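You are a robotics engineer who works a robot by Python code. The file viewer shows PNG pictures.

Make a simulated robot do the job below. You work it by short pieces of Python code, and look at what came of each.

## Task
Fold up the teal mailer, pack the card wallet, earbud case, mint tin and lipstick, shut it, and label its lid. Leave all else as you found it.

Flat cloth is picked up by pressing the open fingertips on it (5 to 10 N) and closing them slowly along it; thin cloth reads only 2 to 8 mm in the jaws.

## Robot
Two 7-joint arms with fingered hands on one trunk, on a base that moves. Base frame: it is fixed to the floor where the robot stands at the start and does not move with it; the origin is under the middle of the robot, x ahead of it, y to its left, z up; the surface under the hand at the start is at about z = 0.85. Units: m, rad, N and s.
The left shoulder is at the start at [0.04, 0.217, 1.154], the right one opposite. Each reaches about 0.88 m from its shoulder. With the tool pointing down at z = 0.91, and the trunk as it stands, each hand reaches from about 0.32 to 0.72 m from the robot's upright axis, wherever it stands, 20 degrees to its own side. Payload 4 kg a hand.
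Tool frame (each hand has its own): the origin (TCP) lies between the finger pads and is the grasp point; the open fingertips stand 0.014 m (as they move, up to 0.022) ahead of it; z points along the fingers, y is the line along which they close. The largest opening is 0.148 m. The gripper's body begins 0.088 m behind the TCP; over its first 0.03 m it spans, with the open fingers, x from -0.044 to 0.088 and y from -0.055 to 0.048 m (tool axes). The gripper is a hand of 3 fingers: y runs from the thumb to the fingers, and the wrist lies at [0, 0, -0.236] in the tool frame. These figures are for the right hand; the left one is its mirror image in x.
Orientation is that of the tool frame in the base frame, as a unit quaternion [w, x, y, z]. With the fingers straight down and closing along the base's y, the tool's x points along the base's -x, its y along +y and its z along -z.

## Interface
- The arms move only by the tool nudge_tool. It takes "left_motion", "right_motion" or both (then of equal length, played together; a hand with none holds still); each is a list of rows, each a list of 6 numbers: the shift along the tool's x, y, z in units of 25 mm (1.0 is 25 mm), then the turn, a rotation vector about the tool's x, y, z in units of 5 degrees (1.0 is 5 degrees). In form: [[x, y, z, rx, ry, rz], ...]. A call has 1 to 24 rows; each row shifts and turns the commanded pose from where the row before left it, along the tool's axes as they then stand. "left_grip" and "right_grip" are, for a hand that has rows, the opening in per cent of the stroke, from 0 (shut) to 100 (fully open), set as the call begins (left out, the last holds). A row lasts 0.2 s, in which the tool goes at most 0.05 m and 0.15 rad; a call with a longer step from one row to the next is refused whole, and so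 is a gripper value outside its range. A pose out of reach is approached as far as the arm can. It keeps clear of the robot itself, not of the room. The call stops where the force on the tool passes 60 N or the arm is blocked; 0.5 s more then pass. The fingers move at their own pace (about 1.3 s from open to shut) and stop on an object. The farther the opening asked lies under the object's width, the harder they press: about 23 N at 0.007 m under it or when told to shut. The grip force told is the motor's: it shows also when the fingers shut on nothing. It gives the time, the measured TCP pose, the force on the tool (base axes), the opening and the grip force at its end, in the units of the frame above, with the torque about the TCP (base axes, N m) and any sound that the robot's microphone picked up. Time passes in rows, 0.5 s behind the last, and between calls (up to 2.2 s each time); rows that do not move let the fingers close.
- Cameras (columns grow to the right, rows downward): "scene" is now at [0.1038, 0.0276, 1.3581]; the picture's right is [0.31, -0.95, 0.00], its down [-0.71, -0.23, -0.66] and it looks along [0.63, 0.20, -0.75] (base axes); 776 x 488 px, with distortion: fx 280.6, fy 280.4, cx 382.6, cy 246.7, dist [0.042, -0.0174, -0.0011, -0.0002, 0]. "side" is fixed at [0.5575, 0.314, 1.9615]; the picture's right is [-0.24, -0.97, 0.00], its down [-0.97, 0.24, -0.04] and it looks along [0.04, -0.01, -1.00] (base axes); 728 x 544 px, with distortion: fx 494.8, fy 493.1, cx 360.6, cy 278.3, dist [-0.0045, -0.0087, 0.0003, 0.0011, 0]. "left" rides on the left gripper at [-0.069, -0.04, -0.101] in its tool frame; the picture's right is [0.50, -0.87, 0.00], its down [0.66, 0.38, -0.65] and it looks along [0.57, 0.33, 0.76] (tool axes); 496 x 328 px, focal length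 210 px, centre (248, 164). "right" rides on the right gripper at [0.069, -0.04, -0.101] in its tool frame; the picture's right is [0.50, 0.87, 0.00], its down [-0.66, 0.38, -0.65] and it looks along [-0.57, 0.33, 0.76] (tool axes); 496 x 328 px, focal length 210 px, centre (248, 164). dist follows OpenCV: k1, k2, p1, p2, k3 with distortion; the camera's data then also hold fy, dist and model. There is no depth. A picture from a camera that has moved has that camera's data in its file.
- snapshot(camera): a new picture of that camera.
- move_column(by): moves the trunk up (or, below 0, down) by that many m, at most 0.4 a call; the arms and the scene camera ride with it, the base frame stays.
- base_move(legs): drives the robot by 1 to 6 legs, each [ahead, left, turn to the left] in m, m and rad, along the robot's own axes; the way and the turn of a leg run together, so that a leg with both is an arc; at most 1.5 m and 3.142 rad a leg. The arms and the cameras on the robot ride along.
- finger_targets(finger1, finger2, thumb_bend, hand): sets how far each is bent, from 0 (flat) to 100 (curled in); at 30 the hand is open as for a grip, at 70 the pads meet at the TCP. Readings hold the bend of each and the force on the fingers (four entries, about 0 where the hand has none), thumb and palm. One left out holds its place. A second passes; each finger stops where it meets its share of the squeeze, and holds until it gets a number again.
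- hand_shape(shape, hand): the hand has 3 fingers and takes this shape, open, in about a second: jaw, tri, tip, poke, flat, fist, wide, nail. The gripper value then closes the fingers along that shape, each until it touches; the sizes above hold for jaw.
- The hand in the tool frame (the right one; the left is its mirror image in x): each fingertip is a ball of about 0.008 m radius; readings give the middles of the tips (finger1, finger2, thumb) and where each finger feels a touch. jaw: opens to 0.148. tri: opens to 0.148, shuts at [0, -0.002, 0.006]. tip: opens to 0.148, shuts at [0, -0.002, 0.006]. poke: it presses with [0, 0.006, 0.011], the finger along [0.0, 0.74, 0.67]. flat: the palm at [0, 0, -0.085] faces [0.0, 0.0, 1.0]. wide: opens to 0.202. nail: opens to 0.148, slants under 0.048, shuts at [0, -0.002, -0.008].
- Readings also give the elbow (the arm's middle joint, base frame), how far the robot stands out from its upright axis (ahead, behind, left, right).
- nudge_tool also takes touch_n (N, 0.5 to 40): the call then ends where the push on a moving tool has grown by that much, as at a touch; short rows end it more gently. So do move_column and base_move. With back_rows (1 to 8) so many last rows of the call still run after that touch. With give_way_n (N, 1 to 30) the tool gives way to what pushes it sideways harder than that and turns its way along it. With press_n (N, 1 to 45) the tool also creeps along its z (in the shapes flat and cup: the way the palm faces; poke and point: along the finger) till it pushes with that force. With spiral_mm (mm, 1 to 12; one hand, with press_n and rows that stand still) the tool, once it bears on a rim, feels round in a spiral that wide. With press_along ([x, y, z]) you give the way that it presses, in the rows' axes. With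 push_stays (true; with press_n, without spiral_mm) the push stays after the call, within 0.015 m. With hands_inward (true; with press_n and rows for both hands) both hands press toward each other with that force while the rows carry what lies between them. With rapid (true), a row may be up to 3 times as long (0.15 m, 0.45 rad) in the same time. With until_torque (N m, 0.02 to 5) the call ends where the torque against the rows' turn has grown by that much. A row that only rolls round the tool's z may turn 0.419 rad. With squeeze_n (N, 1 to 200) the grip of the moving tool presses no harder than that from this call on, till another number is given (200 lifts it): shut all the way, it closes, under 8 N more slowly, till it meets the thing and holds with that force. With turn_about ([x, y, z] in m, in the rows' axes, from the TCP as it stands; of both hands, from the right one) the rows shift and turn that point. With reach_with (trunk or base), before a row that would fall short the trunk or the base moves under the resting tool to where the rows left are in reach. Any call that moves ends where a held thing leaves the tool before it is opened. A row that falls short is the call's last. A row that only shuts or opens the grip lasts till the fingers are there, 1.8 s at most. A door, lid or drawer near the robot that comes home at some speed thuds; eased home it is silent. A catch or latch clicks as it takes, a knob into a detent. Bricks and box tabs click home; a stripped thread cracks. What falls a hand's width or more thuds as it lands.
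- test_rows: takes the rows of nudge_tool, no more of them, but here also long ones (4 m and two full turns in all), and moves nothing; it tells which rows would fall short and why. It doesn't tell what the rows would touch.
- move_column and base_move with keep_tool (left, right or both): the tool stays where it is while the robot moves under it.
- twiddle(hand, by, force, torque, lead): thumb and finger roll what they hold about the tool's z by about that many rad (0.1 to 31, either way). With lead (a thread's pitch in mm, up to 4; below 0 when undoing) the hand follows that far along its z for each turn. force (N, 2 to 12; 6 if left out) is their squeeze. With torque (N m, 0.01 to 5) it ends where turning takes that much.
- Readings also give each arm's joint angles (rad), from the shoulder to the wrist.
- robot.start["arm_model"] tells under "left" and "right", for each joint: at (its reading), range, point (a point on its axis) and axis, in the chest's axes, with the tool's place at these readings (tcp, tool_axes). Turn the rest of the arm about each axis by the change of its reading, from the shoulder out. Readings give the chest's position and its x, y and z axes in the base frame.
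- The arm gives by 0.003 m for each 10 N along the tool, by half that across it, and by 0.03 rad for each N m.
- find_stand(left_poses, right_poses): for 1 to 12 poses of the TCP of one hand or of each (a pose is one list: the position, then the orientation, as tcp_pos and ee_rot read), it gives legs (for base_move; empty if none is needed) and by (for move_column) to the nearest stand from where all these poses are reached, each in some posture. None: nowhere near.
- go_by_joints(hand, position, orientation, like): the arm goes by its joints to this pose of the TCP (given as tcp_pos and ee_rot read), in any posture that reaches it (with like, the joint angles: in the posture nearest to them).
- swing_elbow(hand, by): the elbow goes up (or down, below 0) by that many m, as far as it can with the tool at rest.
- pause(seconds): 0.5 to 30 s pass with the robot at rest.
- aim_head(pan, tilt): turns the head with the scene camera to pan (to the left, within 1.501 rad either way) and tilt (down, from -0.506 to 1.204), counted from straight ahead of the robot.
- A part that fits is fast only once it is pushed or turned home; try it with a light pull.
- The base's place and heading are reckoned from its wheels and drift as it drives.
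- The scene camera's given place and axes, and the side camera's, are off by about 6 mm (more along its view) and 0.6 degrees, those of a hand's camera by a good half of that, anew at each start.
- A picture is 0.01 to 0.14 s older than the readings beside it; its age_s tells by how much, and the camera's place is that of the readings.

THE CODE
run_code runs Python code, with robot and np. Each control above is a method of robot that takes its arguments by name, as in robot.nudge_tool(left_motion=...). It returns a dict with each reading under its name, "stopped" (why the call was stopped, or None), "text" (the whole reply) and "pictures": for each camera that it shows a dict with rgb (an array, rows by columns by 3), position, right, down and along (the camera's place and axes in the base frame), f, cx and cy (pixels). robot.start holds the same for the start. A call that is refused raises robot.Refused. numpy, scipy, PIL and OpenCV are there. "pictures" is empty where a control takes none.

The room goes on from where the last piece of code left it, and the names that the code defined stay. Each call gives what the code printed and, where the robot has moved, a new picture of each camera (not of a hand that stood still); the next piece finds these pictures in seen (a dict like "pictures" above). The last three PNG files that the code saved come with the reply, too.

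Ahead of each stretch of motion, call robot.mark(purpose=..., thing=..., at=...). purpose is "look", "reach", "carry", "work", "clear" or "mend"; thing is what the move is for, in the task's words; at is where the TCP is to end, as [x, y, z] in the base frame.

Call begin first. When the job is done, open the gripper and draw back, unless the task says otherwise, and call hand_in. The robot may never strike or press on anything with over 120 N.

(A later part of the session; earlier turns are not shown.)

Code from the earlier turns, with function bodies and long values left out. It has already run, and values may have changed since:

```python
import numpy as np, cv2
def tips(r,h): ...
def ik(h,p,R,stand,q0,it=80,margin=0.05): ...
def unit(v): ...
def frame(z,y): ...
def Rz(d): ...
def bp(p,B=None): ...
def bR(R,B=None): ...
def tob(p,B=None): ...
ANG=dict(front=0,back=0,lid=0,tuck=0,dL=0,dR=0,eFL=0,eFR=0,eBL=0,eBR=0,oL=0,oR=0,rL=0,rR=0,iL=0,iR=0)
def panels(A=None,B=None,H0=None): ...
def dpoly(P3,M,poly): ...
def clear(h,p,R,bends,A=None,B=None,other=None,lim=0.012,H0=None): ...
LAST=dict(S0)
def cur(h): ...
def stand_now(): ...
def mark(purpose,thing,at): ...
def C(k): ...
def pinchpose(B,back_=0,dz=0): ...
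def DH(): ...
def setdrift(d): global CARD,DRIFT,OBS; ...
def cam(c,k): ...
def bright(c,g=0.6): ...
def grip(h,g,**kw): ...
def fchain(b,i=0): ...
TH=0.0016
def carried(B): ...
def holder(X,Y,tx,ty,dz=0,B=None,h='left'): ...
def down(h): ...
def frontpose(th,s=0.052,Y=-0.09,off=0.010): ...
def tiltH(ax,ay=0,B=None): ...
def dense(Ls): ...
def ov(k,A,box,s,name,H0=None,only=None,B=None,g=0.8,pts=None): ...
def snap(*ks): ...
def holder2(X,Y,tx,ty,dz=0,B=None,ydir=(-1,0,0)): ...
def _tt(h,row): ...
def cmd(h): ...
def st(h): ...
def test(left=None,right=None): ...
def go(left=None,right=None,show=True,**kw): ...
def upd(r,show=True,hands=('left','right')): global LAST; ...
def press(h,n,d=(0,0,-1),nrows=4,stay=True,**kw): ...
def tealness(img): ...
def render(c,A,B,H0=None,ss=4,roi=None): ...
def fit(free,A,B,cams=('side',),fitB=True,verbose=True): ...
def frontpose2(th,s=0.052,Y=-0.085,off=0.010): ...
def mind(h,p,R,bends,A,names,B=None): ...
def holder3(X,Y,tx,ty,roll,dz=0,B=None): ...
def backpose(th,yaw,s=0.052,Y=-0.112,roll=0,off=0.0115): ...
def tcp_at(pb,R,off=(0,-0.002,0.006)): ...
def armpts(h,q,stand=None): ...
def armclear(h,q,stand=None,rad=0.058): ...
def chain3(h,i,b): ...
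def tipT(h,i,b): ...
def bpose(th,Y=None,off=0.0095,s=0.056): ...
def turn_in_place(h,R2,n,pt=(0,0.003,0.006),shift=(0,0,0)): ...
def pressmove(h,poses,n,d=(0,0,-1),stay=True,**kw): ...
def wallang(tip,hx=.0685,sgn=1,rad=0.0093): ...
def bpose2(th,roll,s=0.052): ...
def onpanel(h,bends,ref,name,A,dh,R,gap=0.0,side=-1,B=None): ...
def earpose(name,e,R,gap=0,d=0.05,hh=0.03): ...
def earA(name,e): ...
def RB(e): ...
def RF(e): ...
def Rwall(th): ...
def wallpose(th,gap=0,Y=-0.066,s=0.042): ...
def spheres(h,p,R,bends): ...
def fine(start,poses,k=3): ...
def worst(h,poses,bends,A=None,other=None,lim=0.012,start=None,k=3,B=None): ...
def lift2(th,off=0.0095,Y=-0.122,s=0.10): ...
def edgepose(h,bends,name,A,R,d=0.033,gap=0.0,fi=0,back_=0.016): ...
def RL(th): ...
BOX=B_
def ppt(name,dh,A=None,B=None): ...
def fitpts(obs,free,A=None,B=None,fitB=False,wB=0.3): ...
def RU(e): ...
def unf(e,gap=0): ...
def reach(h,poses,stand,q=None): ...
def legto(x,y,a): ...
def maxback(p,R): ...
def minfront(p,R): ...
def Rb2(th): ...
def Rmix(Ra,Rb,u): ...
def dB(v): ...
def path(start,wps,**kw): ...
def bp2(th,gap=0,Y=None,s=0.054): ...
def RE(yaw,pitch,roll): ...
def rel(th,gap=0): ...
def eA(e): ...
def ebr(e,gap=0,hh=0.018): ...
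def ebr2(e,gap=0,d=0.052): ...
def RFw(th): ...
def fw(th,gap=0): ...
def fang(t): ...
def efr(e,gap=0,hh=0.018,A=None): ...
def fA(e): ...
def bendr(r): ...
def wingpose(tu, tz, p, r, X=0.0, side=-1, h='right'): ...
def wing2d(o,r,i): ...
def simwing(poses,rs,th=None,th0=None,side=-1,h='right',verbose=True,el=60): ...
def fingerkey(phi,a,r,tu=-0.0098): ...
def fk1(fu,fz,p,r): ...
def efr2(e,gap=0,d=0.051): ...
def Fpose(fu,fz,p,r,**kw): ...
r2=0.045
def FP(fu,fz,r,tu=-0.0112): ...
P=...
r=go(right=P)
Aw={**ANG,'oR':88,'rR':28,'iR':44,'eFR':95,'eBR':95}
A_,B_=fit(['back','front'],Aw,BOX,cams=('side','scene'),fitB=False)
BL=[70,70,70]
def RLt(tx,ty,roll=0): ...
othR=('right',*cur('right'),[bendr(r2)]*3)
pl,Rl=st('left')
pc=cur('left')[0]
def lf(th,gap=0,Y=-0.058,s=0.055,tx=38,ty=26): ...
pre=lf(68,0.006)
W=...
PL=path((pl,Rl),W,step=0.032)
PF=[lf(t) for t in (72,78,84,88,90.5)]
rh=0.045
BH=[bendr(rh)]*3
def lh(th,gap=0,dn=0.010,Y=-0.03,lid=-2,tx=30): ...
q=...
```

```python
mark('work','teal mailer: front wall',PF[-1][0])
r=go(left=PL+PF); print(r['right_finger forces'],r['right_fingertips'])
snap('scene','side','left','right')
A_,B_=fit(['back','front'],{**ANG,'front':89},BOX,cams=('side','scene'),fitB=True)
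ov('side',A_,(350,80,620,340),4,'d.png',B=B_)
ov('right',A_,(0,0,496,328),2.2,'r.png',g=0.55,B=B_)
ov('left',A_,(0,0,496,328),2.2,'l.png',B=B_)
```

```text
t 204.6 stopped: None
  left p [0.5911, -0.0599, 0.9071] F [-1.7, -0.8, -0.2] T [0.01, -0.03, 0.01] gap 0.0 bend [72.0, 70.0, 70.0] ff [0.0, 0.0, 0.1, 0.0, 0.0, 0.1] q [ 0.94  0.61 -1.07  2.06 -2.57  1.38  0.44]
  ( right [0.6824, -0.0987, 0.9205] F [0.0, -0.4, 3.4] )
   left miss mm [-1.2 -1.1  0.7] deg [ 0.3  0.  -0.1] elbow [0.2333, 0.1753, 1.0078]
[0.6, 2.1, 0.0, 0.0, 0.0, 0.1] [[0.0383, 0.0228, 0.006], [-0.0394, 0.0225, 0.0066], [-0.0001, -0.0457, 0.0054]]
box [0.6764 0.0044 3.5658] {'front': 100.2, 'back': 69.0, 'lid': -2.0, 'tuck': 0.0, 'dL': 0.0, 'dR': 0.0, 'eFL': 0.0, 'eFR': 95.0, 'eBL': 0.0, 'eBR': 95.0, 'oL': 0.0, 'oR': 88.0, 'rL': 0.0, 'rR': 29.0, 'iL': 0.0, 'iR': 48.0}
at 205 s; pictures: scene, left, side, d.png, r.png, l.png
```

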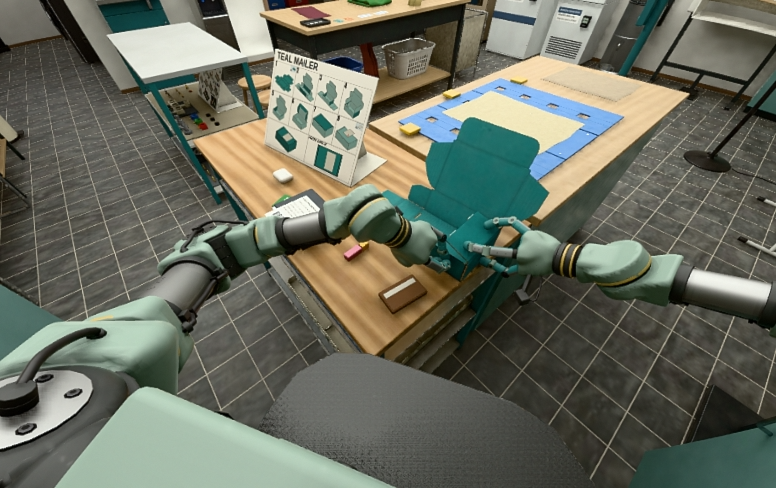

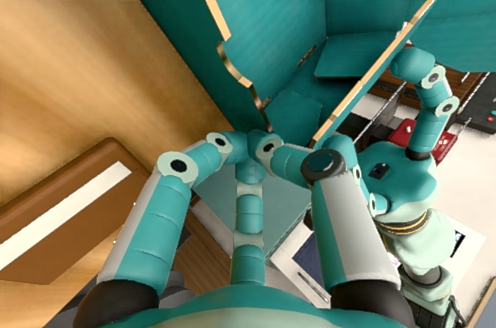

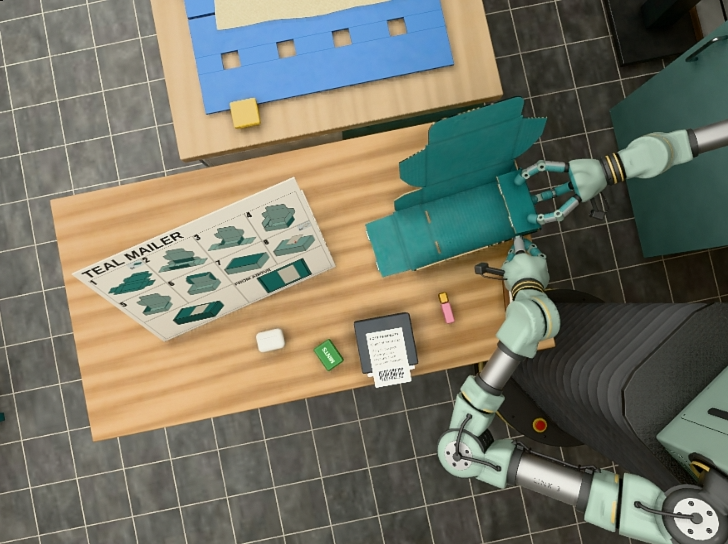

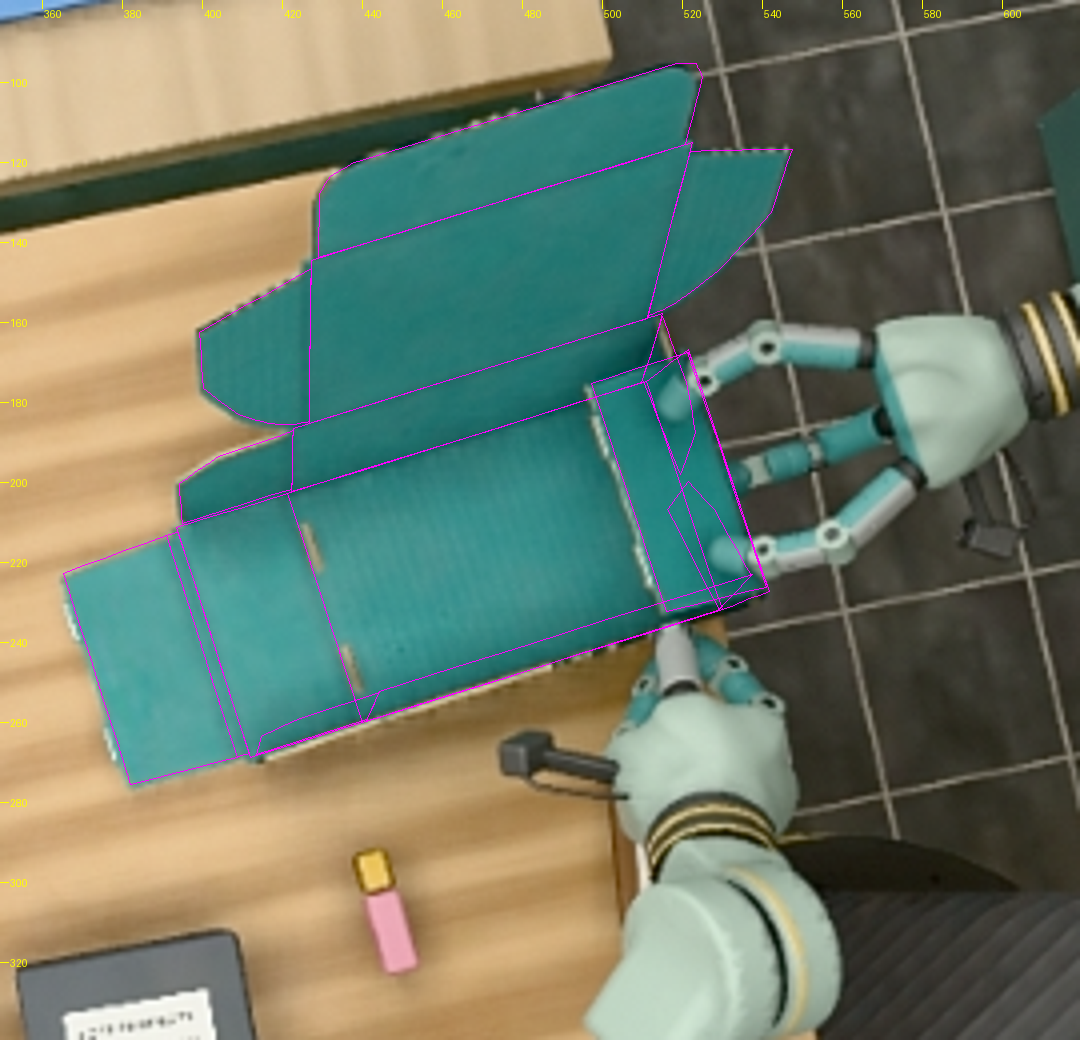

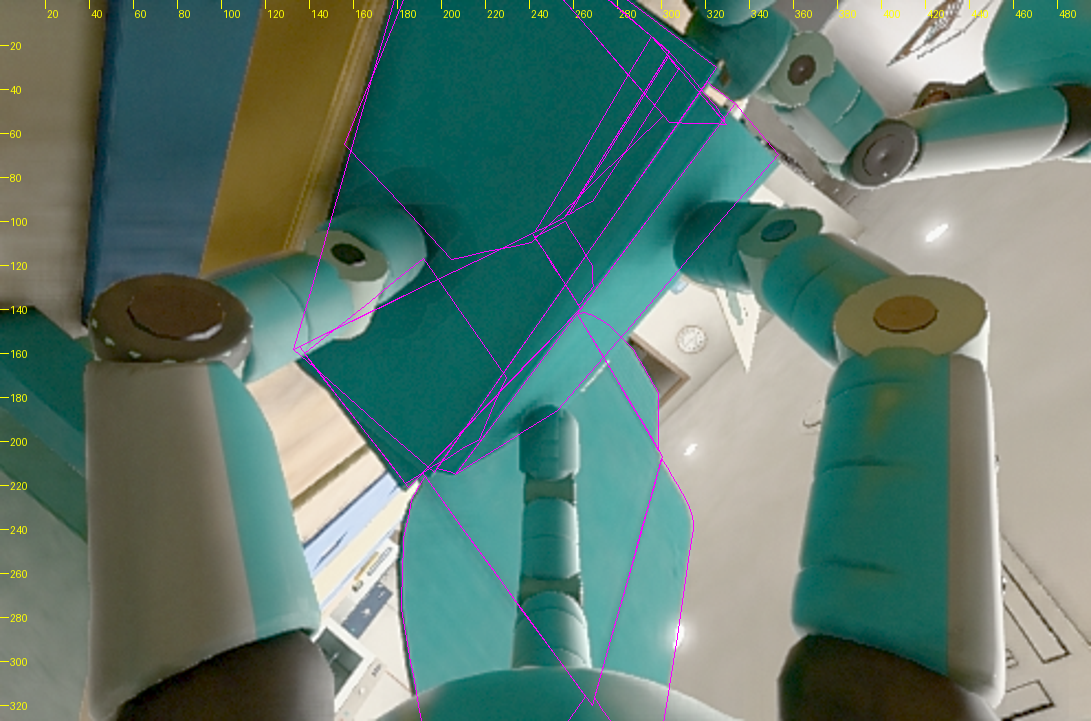

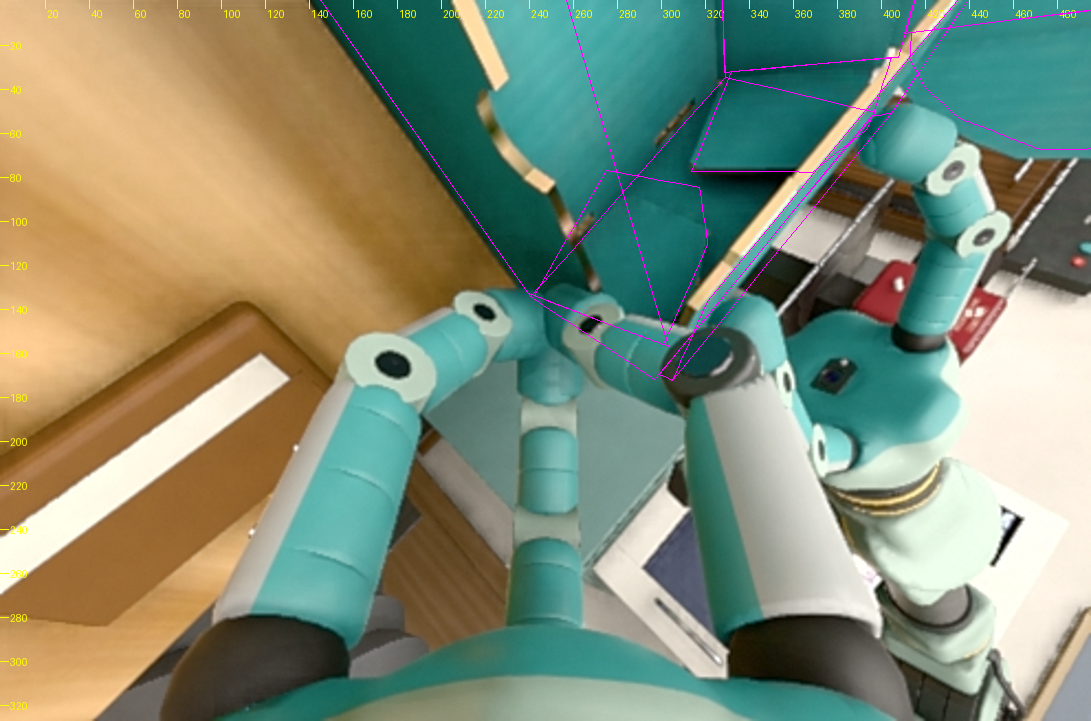

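```python
BOX[:]=B_; ANG.update(front=87.,back=69.)
rh=0.056; BH=[bendr(rh)]*3
def lh(th,gap=0,dn=0.014,Y=-0.035,lid=-2,tx=28):
    R=RLt(tx,14); M,poly=panels(dict(back=th,lid=lid))['tuck']
    S,N=spheres('left',np.zeros(3),R,BH); S=S[(N=='f2')|(N=='t2')]
    for off in np.arange(0.04,0.005,-0.0003):
        p=M[:3,3]+M[:3,:3]@np.array([0.058-dn,Y,-off])-R@tipT('left',2,BH[2])
        if (dpoly(S[:,:3]+p,M,poly)-S[:,3]-TH/2).min()<gap: break
    return p,R
q=np.array(LAST['left_joint angles'])
for th,g in ((69,0.004),(69,0),(80,0),(90,0)):
    p,R=lh(th,g); q,e=ik('left',p,R,stand_now(),q)
    print(th,np.round(tob(p),3),round(e,3),np.round(q,2),clear('left',p,R,BH,dict(back=th),other=othR,lim=0.02))
rel_=[lf(t) for t in (86,81,77)]+[lf(74,0.004)]
pre=lh(69,0.004); M,_=panels()['tuck']; dl=M[:3,0]
W=[(bp([-0.115,-0.05,0.11]),Rmix(rel_[-1][1],pre[1],0.3)),(bp([-0.03,-0.038,0.235]),Rmix(rel_[-1][1],pre[1],0.8)),(bp([0.075,-0.035,0.268]),pre[1]),(pre[0]+dl*0.036+dB([-0.004,0,0]),pre[1]),pre]
PL=path(rel_[-1],W,step=0.04)
print(len(PL),worst('left',PL,BH,dict(front=79),other=othR,start=rel_[-1],lim=0.015),test(left=rel_+PL))
```

```text
69 [[ 0.139 -0.036  0.192]] 0.0 [ 1.56 -0.03 -1.17  0.65 -2.22  1.53 -0.27] {'f2-tuck': 4, 't0-lid': 5, 'f0-lid': 10, 't1-lid': 18, 't1-dR': 20}
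69 [[ 0.135 -0.036  0.194]] 0.0 [ 1.56 -0.01 -1.17  0.7  -2.23  1.54 -0.24] {'f2-tuck': 0, 't0-lid': 10, 'f0-lid': 15, 't2-tuck': 18}
80 [[ 0.085 -0.036  0.214]] 0.0 [ 1.54  0.17 -1.19  1.11 -2.27  1.63 -0.04] {'f2-tuck': 0, 't2-tuck': 11}
90 [[ 0.039 -0.036  0.223]] 0.0 [ 1.53  0.29 -1.18  1.39 -2.29  1.69  0.09] {'f2-tuck': 0, 't2-tuck': 7}
14 {'f2-iR': (-9, 0), 't2-iR': (-9, 0), 'f0-wallet': (4, 0), 't0-wallet': (4, 0), 't0-lid': (4, 12), 'f2-tuck': (4, 13), 't0-tuck': (7, 12), 't0-table': (9, 0), 'f0-lid': (10, 12), 'f0-tuck': (11, 12), 'f0-table': (12, 0)} True
at 205 s; pictures: scene, side
```

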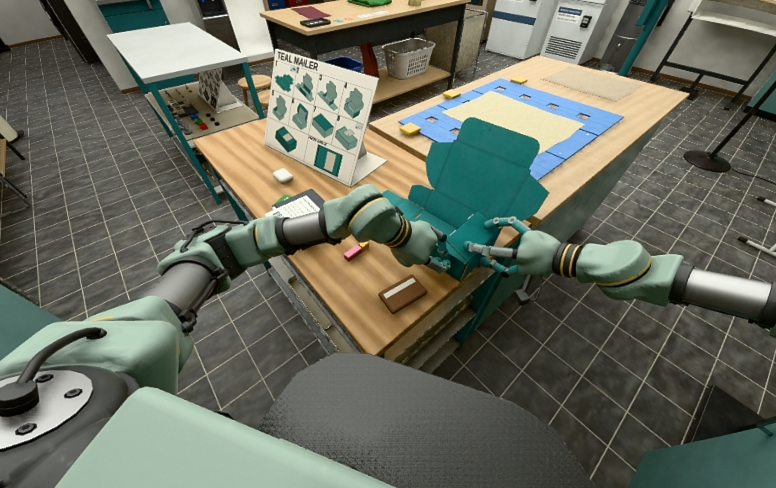

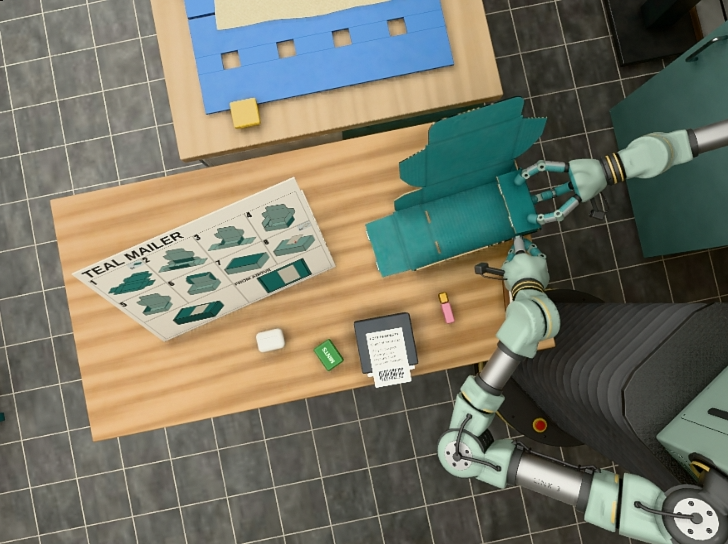

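```python
def lh2(th,gap=0,lid=-2): return lh(th,gap,dn=0.012,lid=lid,tx=np.interp(th,[69,90],[28,16]))
pre=lh2(69,0.004)
w0=(bp([-0.112,-0.048,0.135]),Rmix(rel_[-1][1],pre[1],0.35))
PA=rel_+path(rel_[-1],[w0],step=0.04,ease=False)
W=[(bp([-0.03,-0.038,0.235]),Rmix(rel_[-1][1],pre[1],0.8)),(bp([0.075,-0.035,0.272]),pre[1]),(pre[0]+dl*0.036+dB([-0.004,0,0]),pre[1]),pre]
PB=path(w0,W,step=0.04)
PC=[lh2(t,lid=l) for t,l in ((71,-1),(74,0),(77,1),(80,2),(83,2))]
print(worst('left',PB,BH,dict(front=79),other=othR,start=w0,lim=0.015),test(left=PA+PB+PC))
mark('reach','teal mailer: lid, to square the back wall',pre[0])
r=go(left=PA,show=False)
r=go(left=PB,left_grip=65); print(r['right_finger forces'],r['left_fingertips'])
snap('scene','side','left','right')
A_,B_=fit(['back'],{**ANG,'front':79},BOX,cams=('side','scene'),fitB=True)
ov('side',A_,(350,80,620,340),4,'d.png',B=B_)
ov('scene',A_,(340,70,620,310),4,'s.png',B=B_)
ov('left',A_,(0,0,496,328),2.2,'l.png',B=B_)
```

```text
{'f2-tuck': (4, 10), 't0-lid': (6, 9), 't0-tuck': (8, 9), 'f0-lid': (12, 9), 'f0-tuck': (12, 9)} True
t 210.8 stopped: None
  left p [0.8184, -0.0212, 1.0466] F [-0.5, -0.3, 0.4] T [0.02, 0.01, -0.01] gap 0.0953 bend [44.0, 44.0, 45.0] ff [0.0, 0.1, 0.0, 0.1, 0.0, 0.0] q [ 1.58 -0.01 -1.19  0.67 -2.2   1.53 -0.25]
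  ( right [0.6829, -0.1001, 0.9205] F [-0.7, -0.9, 1.8] )
   left miss mm [1.4 1.8 1. ] deg [ 0.1 -0.1 -0.2] elbow [0.4298, 0.0304, 1.1971]
[0.0, 2.5, 0.0, 0.1, 0.1, 0.0] [[-0.0485, 0.0279, 0.0063], [0.0481, 0.0271, 0.0056], [0.0001, -0.0565, 0.0065]]
box [0.6787 0.0048 3.8547] {'front': 79.0, 'back': 70.0, 'lid': -2.0, 'tuck': 0.0, 'dL': 0.0, 'dR': 0.0, 'eFL': 0.0, 'eFR': 95.0, 'eBL': 0.0, 'eBR': 95.0, 'oL': 0.0, 'oR': 88.0, 'rL': 0.0, 'rR': 29.0, 'iL': 0.0, 'iR': 48.0}
at 211 s; pictures: scene, left, side, d.png, s.png, l.png
```

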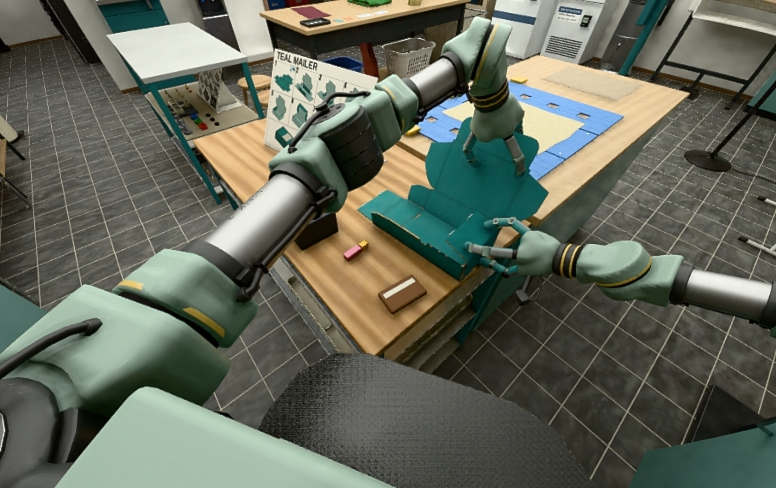

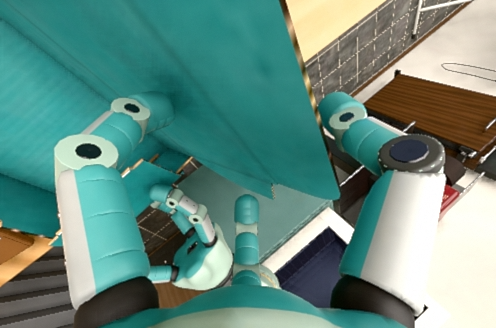

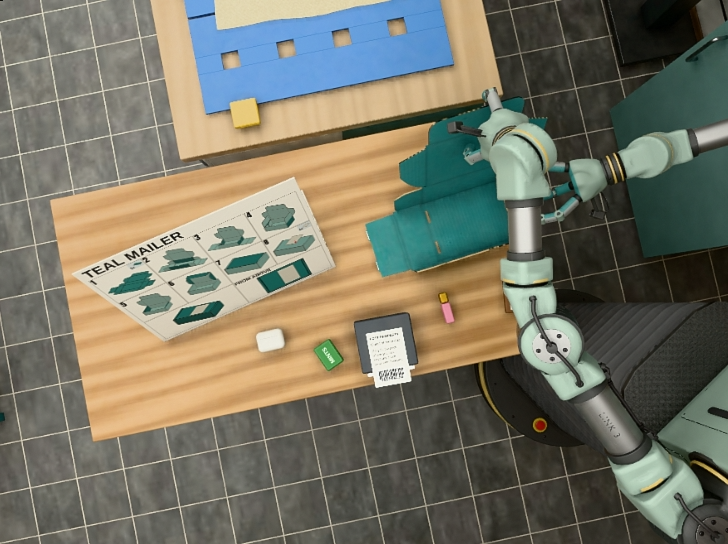

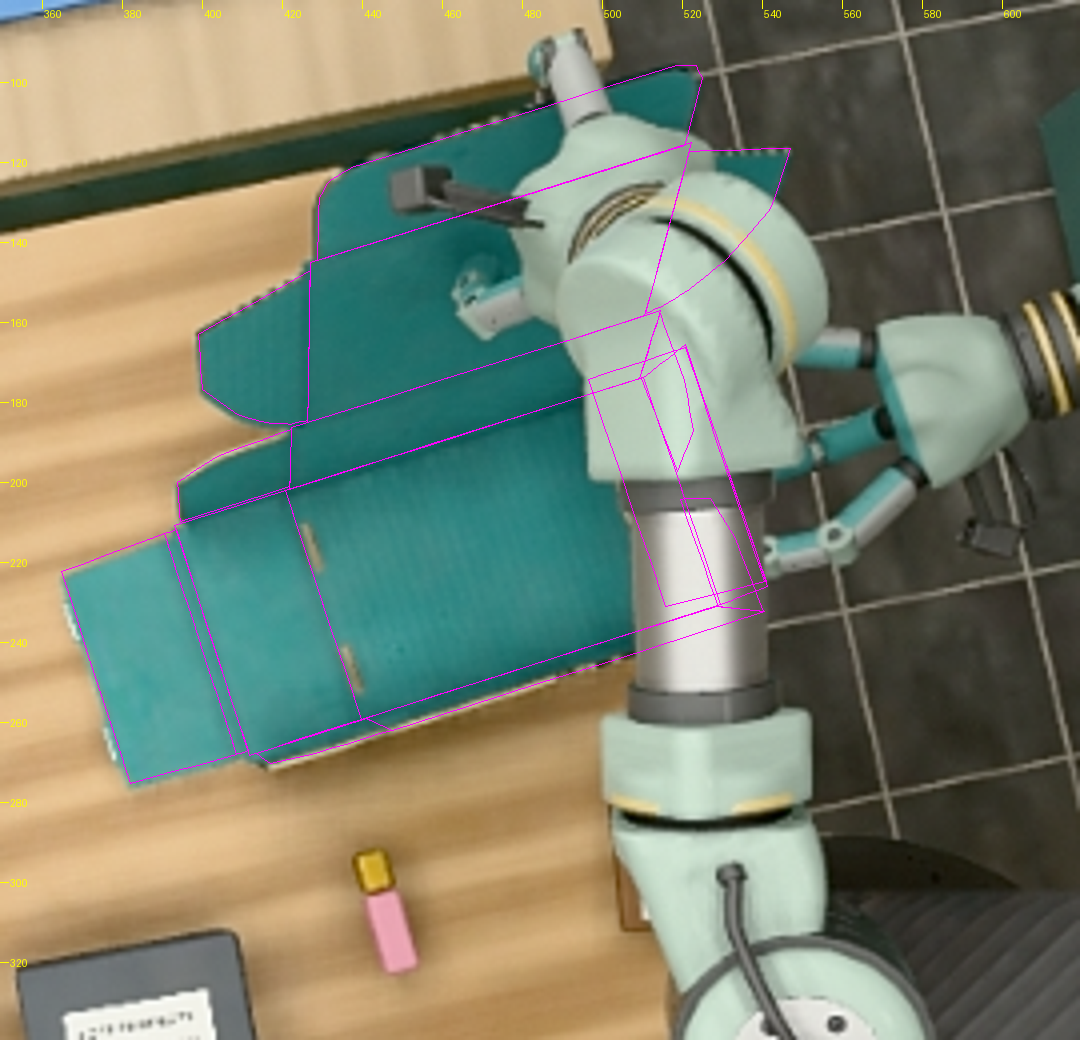

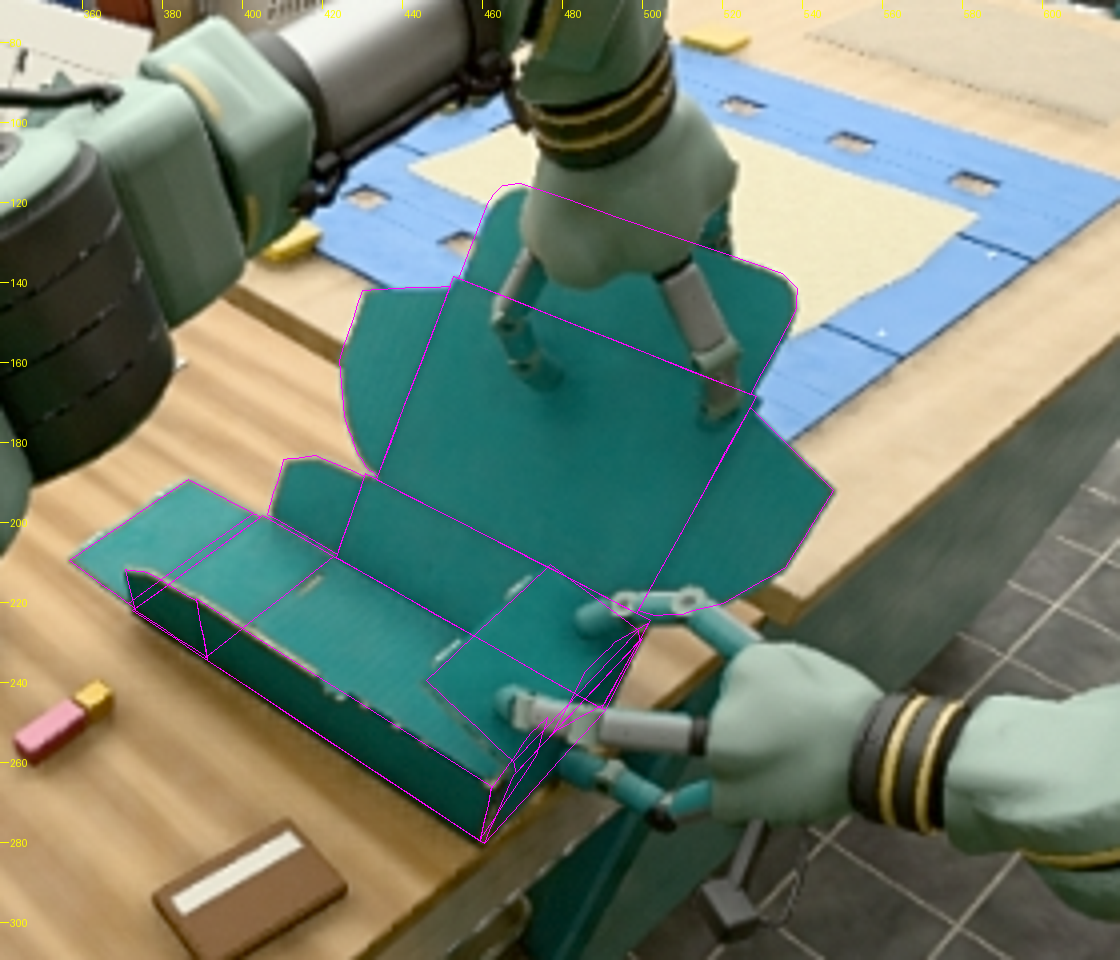

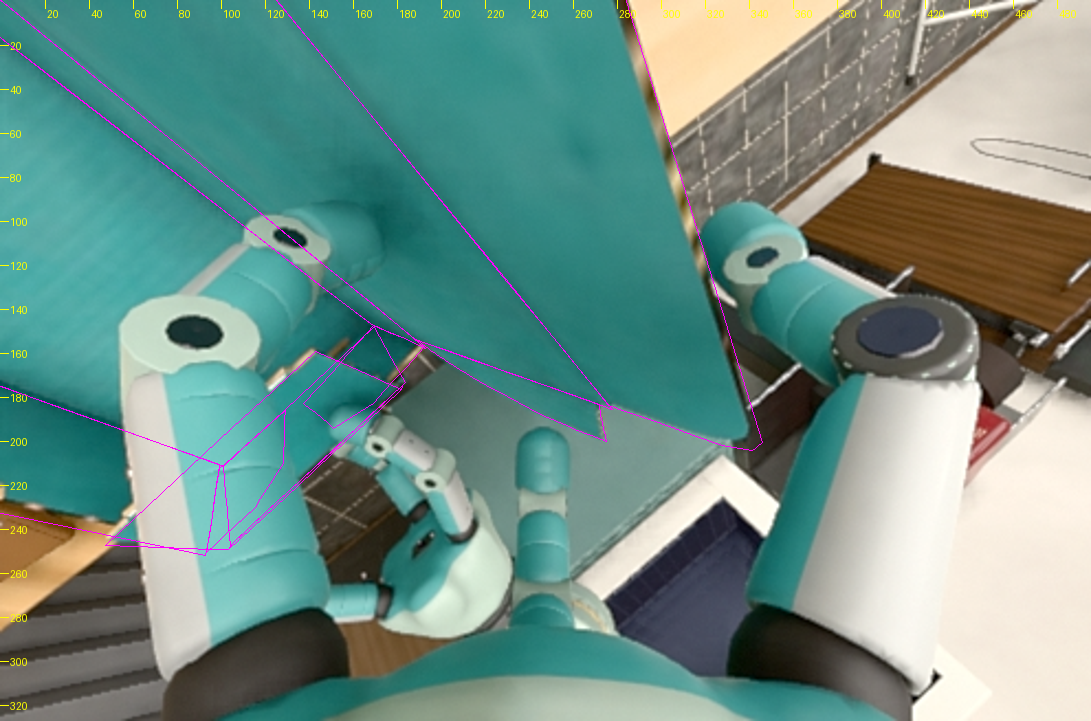

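```python
BOX[:]=[0.6772,0.0045,3.7]; ANG.update(front=79.,back=69.3)
def lh3(th,gap=0,lid=-2): return lh(th,gap,dn=np.interp(th,[69,90],[0.012,0.016]),lid=lid,Y=np.interp(th,[69,86],[-0.033,0.012]),tx=np.interp(th,[69,90],[28,16]))
PC=[lh3(t,lid=l) for t,l in ((69.5,-2),(71,-1),(74,0),(77,1),(80,2),(83,2.5),(86,3),(88,3.5),(89,4))]
print(test(left=PC))
mark('work','teal mailer: back wall',PC[-1][0])
r=go(left=PC); print(r['right_finger forces'])
snap('scene','side','left','right')
A_,B_=fit(['back','lid'],{**ANG,'back':88,'lid':4},BOX,cams=('side','scene'),fitB=True)
ov('side',A_,(350,80,620,340),4,'d.png',B=B_)
ov('scene',A_,(340,70,620,310),4,'s.png',B=B_)
ov('right',A_,(0,0,496,328),2.2,'r.png',B=B_,g=0.55)
```

```text
True
t 214.1 stopped: None
  left p [0.6927, 0.0205, 1.0853] F [-0.1, -0.9, 0.3] T [0.02, -0.02, 0.0] gap 0.0956 bend [44.0, 44.0, 44.0] ff [0.1, 0.1, 0.0, 0.0, 0.1, 0.0] q [ 1.63  0.31 -1.23  1.18 -2.17  1.9  -0.2 ]
  ( right [0.683, -0.0996, 0.9204] F [-0.2, -0.3, 2.4] )
   left miss mm [-0.6  1.5  2.2] deg [ 0.2 -0.   0.1] elbow [0.3619, 0.131, 1.2128]
[0.0, 2.1, 0.0, 0.1, 0.0, 0.0]
box [0.6787 0.0043 3.7656] {'front': 79.0, 'back': 95.7, 'lid': -3.8, 'tuck': 0.0, 'dL': 0.0, 'dR': 0.0, 'eFL': 0.0, 'eFR': 95.0, 'eBL': 0.0, 'eBR': 95.0, 'oL': 0.0, 'oR': 88.0, 'rL': 0.0, 'rR': 29.0, 'iL': 0.0, 'iR': 48.0}
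at 214 s; pictures: scene, left, side, d.png, s.png, r.png
```

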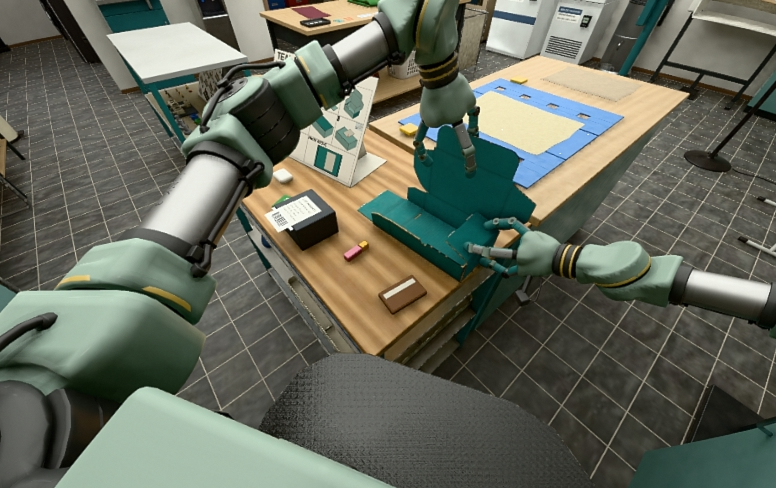

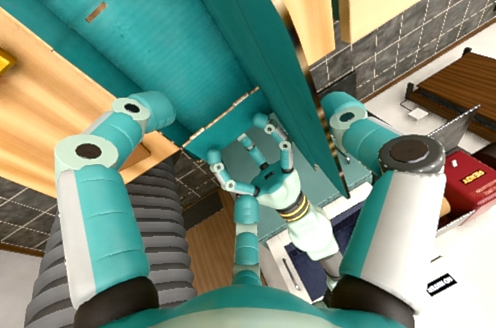

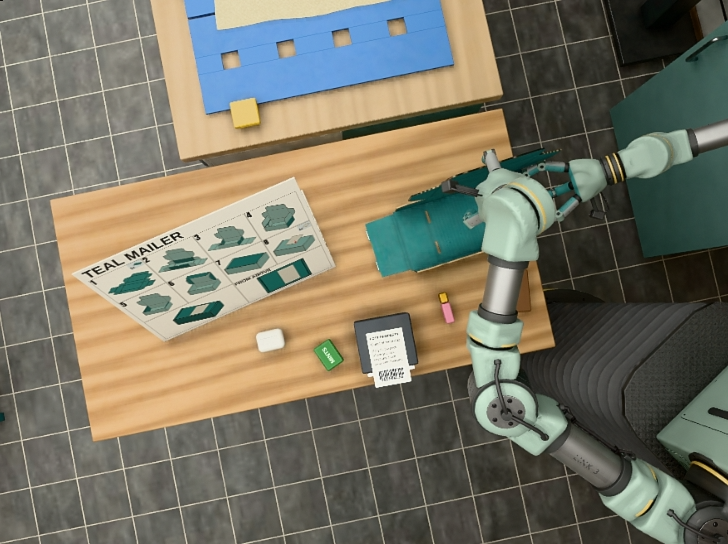

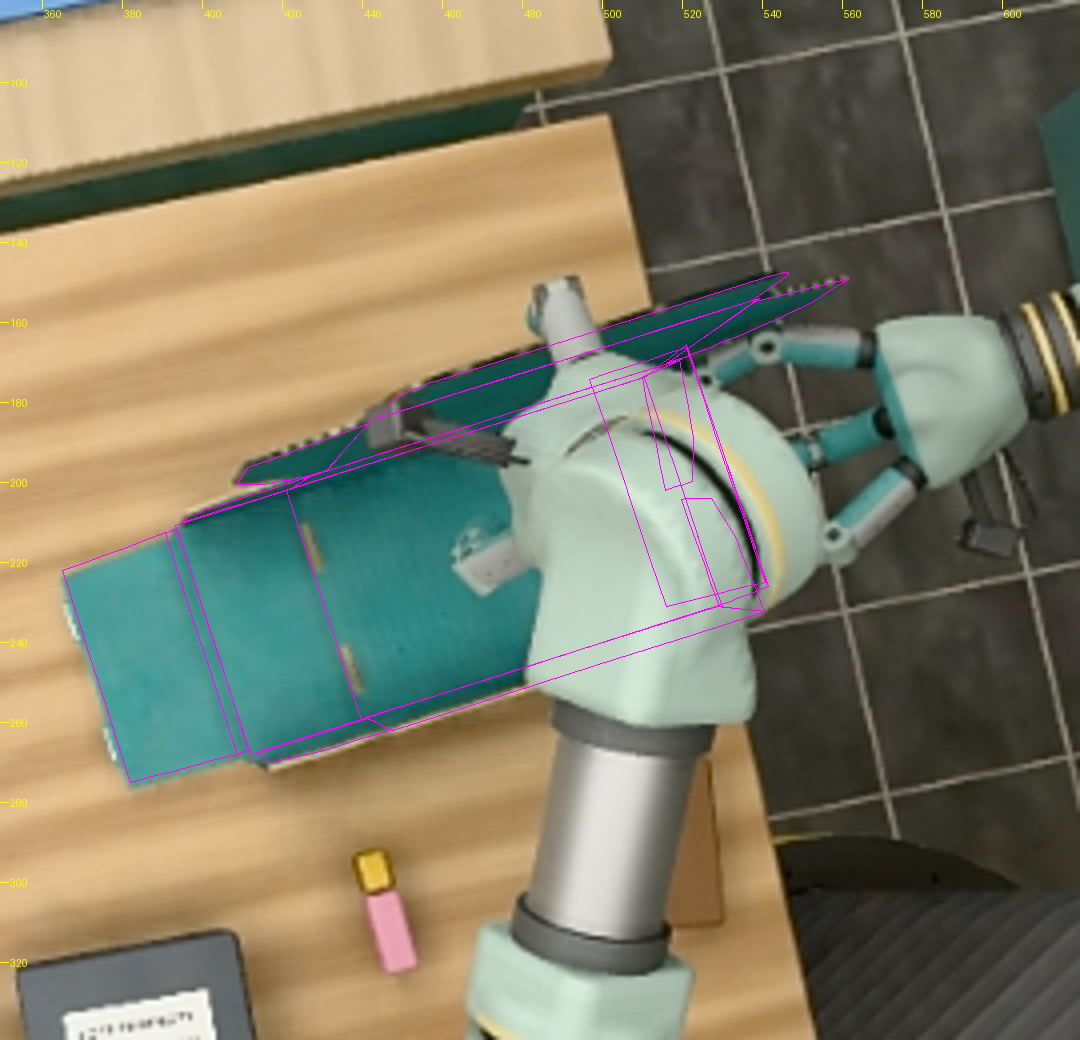

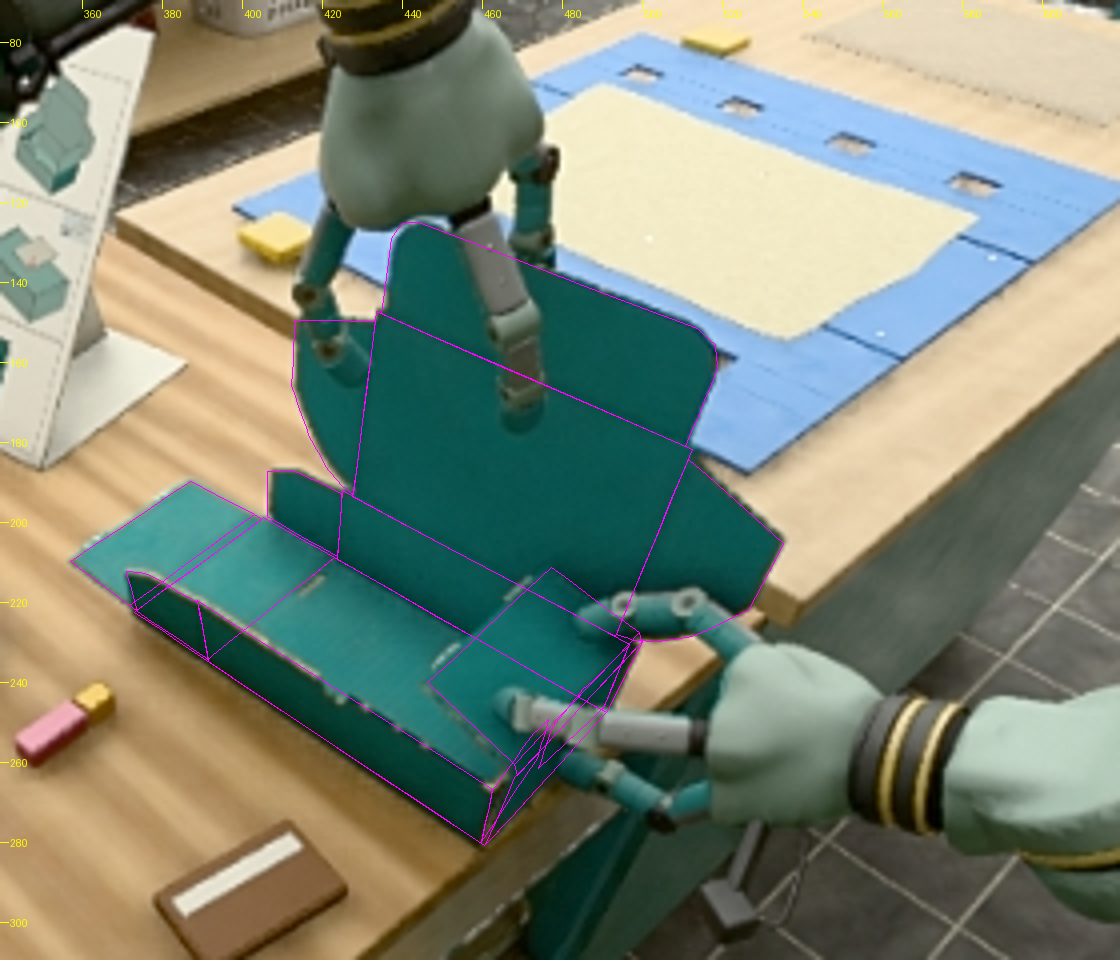

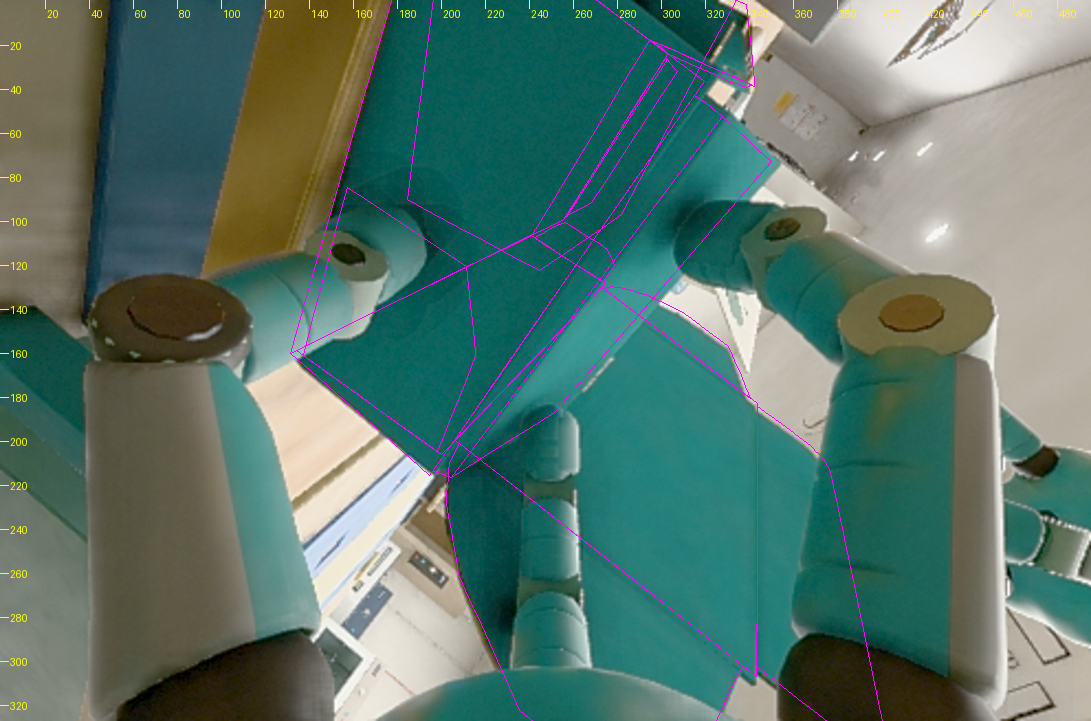

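```python
ANG.update(back=90.,lid=3.,eBR=90.,eFR=90.)
r3=0.034
P=[Fpose(*k,r3) for k in [(0.0195,0.0855,31),(0.023,0.084,38),(0.0265,0.0815,44),(0.0295,0.078,49),(0.032,0.073,54),(0.033,0.068,57)]]
othL=('left',*cur('left'),BH)
print([np.round(fk1(*k,r3),3) for k in [(0.0195,0.0855,31),(0.033,0.068,57)]],{k:v for k,v in worst('right',P,[bendr(r3)]*3,other=othL,lim=0.015).items() if not k.endswith(('oR','rR','iR'))})
mark('work','teal mailer: right inner wall',P[-1][0])
r=go(right=P,right_grip=35); print(r['right_fingertips'],[np.round(np.ravel(tob(t)),4) for t in tips(LAST,'right')])
snap('scene','side','left','right')
Aw={**ANG,'oR':89,'rR':42,'iR':72}
ov('scene',Aw,(400,170,560,310),7,'s.png')
ov('right',Aw,(0,0,496,328),2.2,'r.png',g=0.5,only=['oR','rR','iR','front'])
ov('left',Aw,(150,40,370,240),5,'l.png',g=0.6,only=['oR','rR','iR','base'])
```

```text
[array([-0.007,  0.042, 31.   ]), array([-0.01,  0.04, 57.  ])] {'t2-eBR': (1, 0), 't2-eFR': (3, 0), 'f1-dR': (5, 0), 'f1-lid': (5, 4), 'f2-eBR': (8, 0), 'f2-eFR': (10, 0), 't0-eFR': (14, 0), 'f0-eFR': (15, 0)}
t 215.8 stopped: None
  ( left [0.6929, 0.0209, 1.0851] F [-0.5, -0.3, -0.2] )
  right p [0.6851, -0.0864, 0.9161] F [0.0, 0.8, 4.7] T [0.01, 0.06, -0.04] gap 0.0352 bend [63.0, 63.0, 60.0] ff [2.3, 2.1, 0.0, 0.1, 0.7, 0.0] q [ 2.01  0.3  -2.56  1.68 -0.62  0.24  2.42]
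   right miss mm [2.  0.5 1.5] deg [ 0.1 -0.2  0.2] elbow [0.6362, -0.4125, 1.3084]
[[0.0183, 0.0145, 0.0046], [-0.0178, 0.0138, 0.0045], [0.0003, -0.0251, 0.0049]] [array([-0.0163, -0.0766,  0.0691]), array([ 0.0198, -0.0771,  0.0689]), array([ 0.0018, -0.1096,  0.0473])]
at 216 s; pictures: scene, right, side, s.png, r.png, l.png
```

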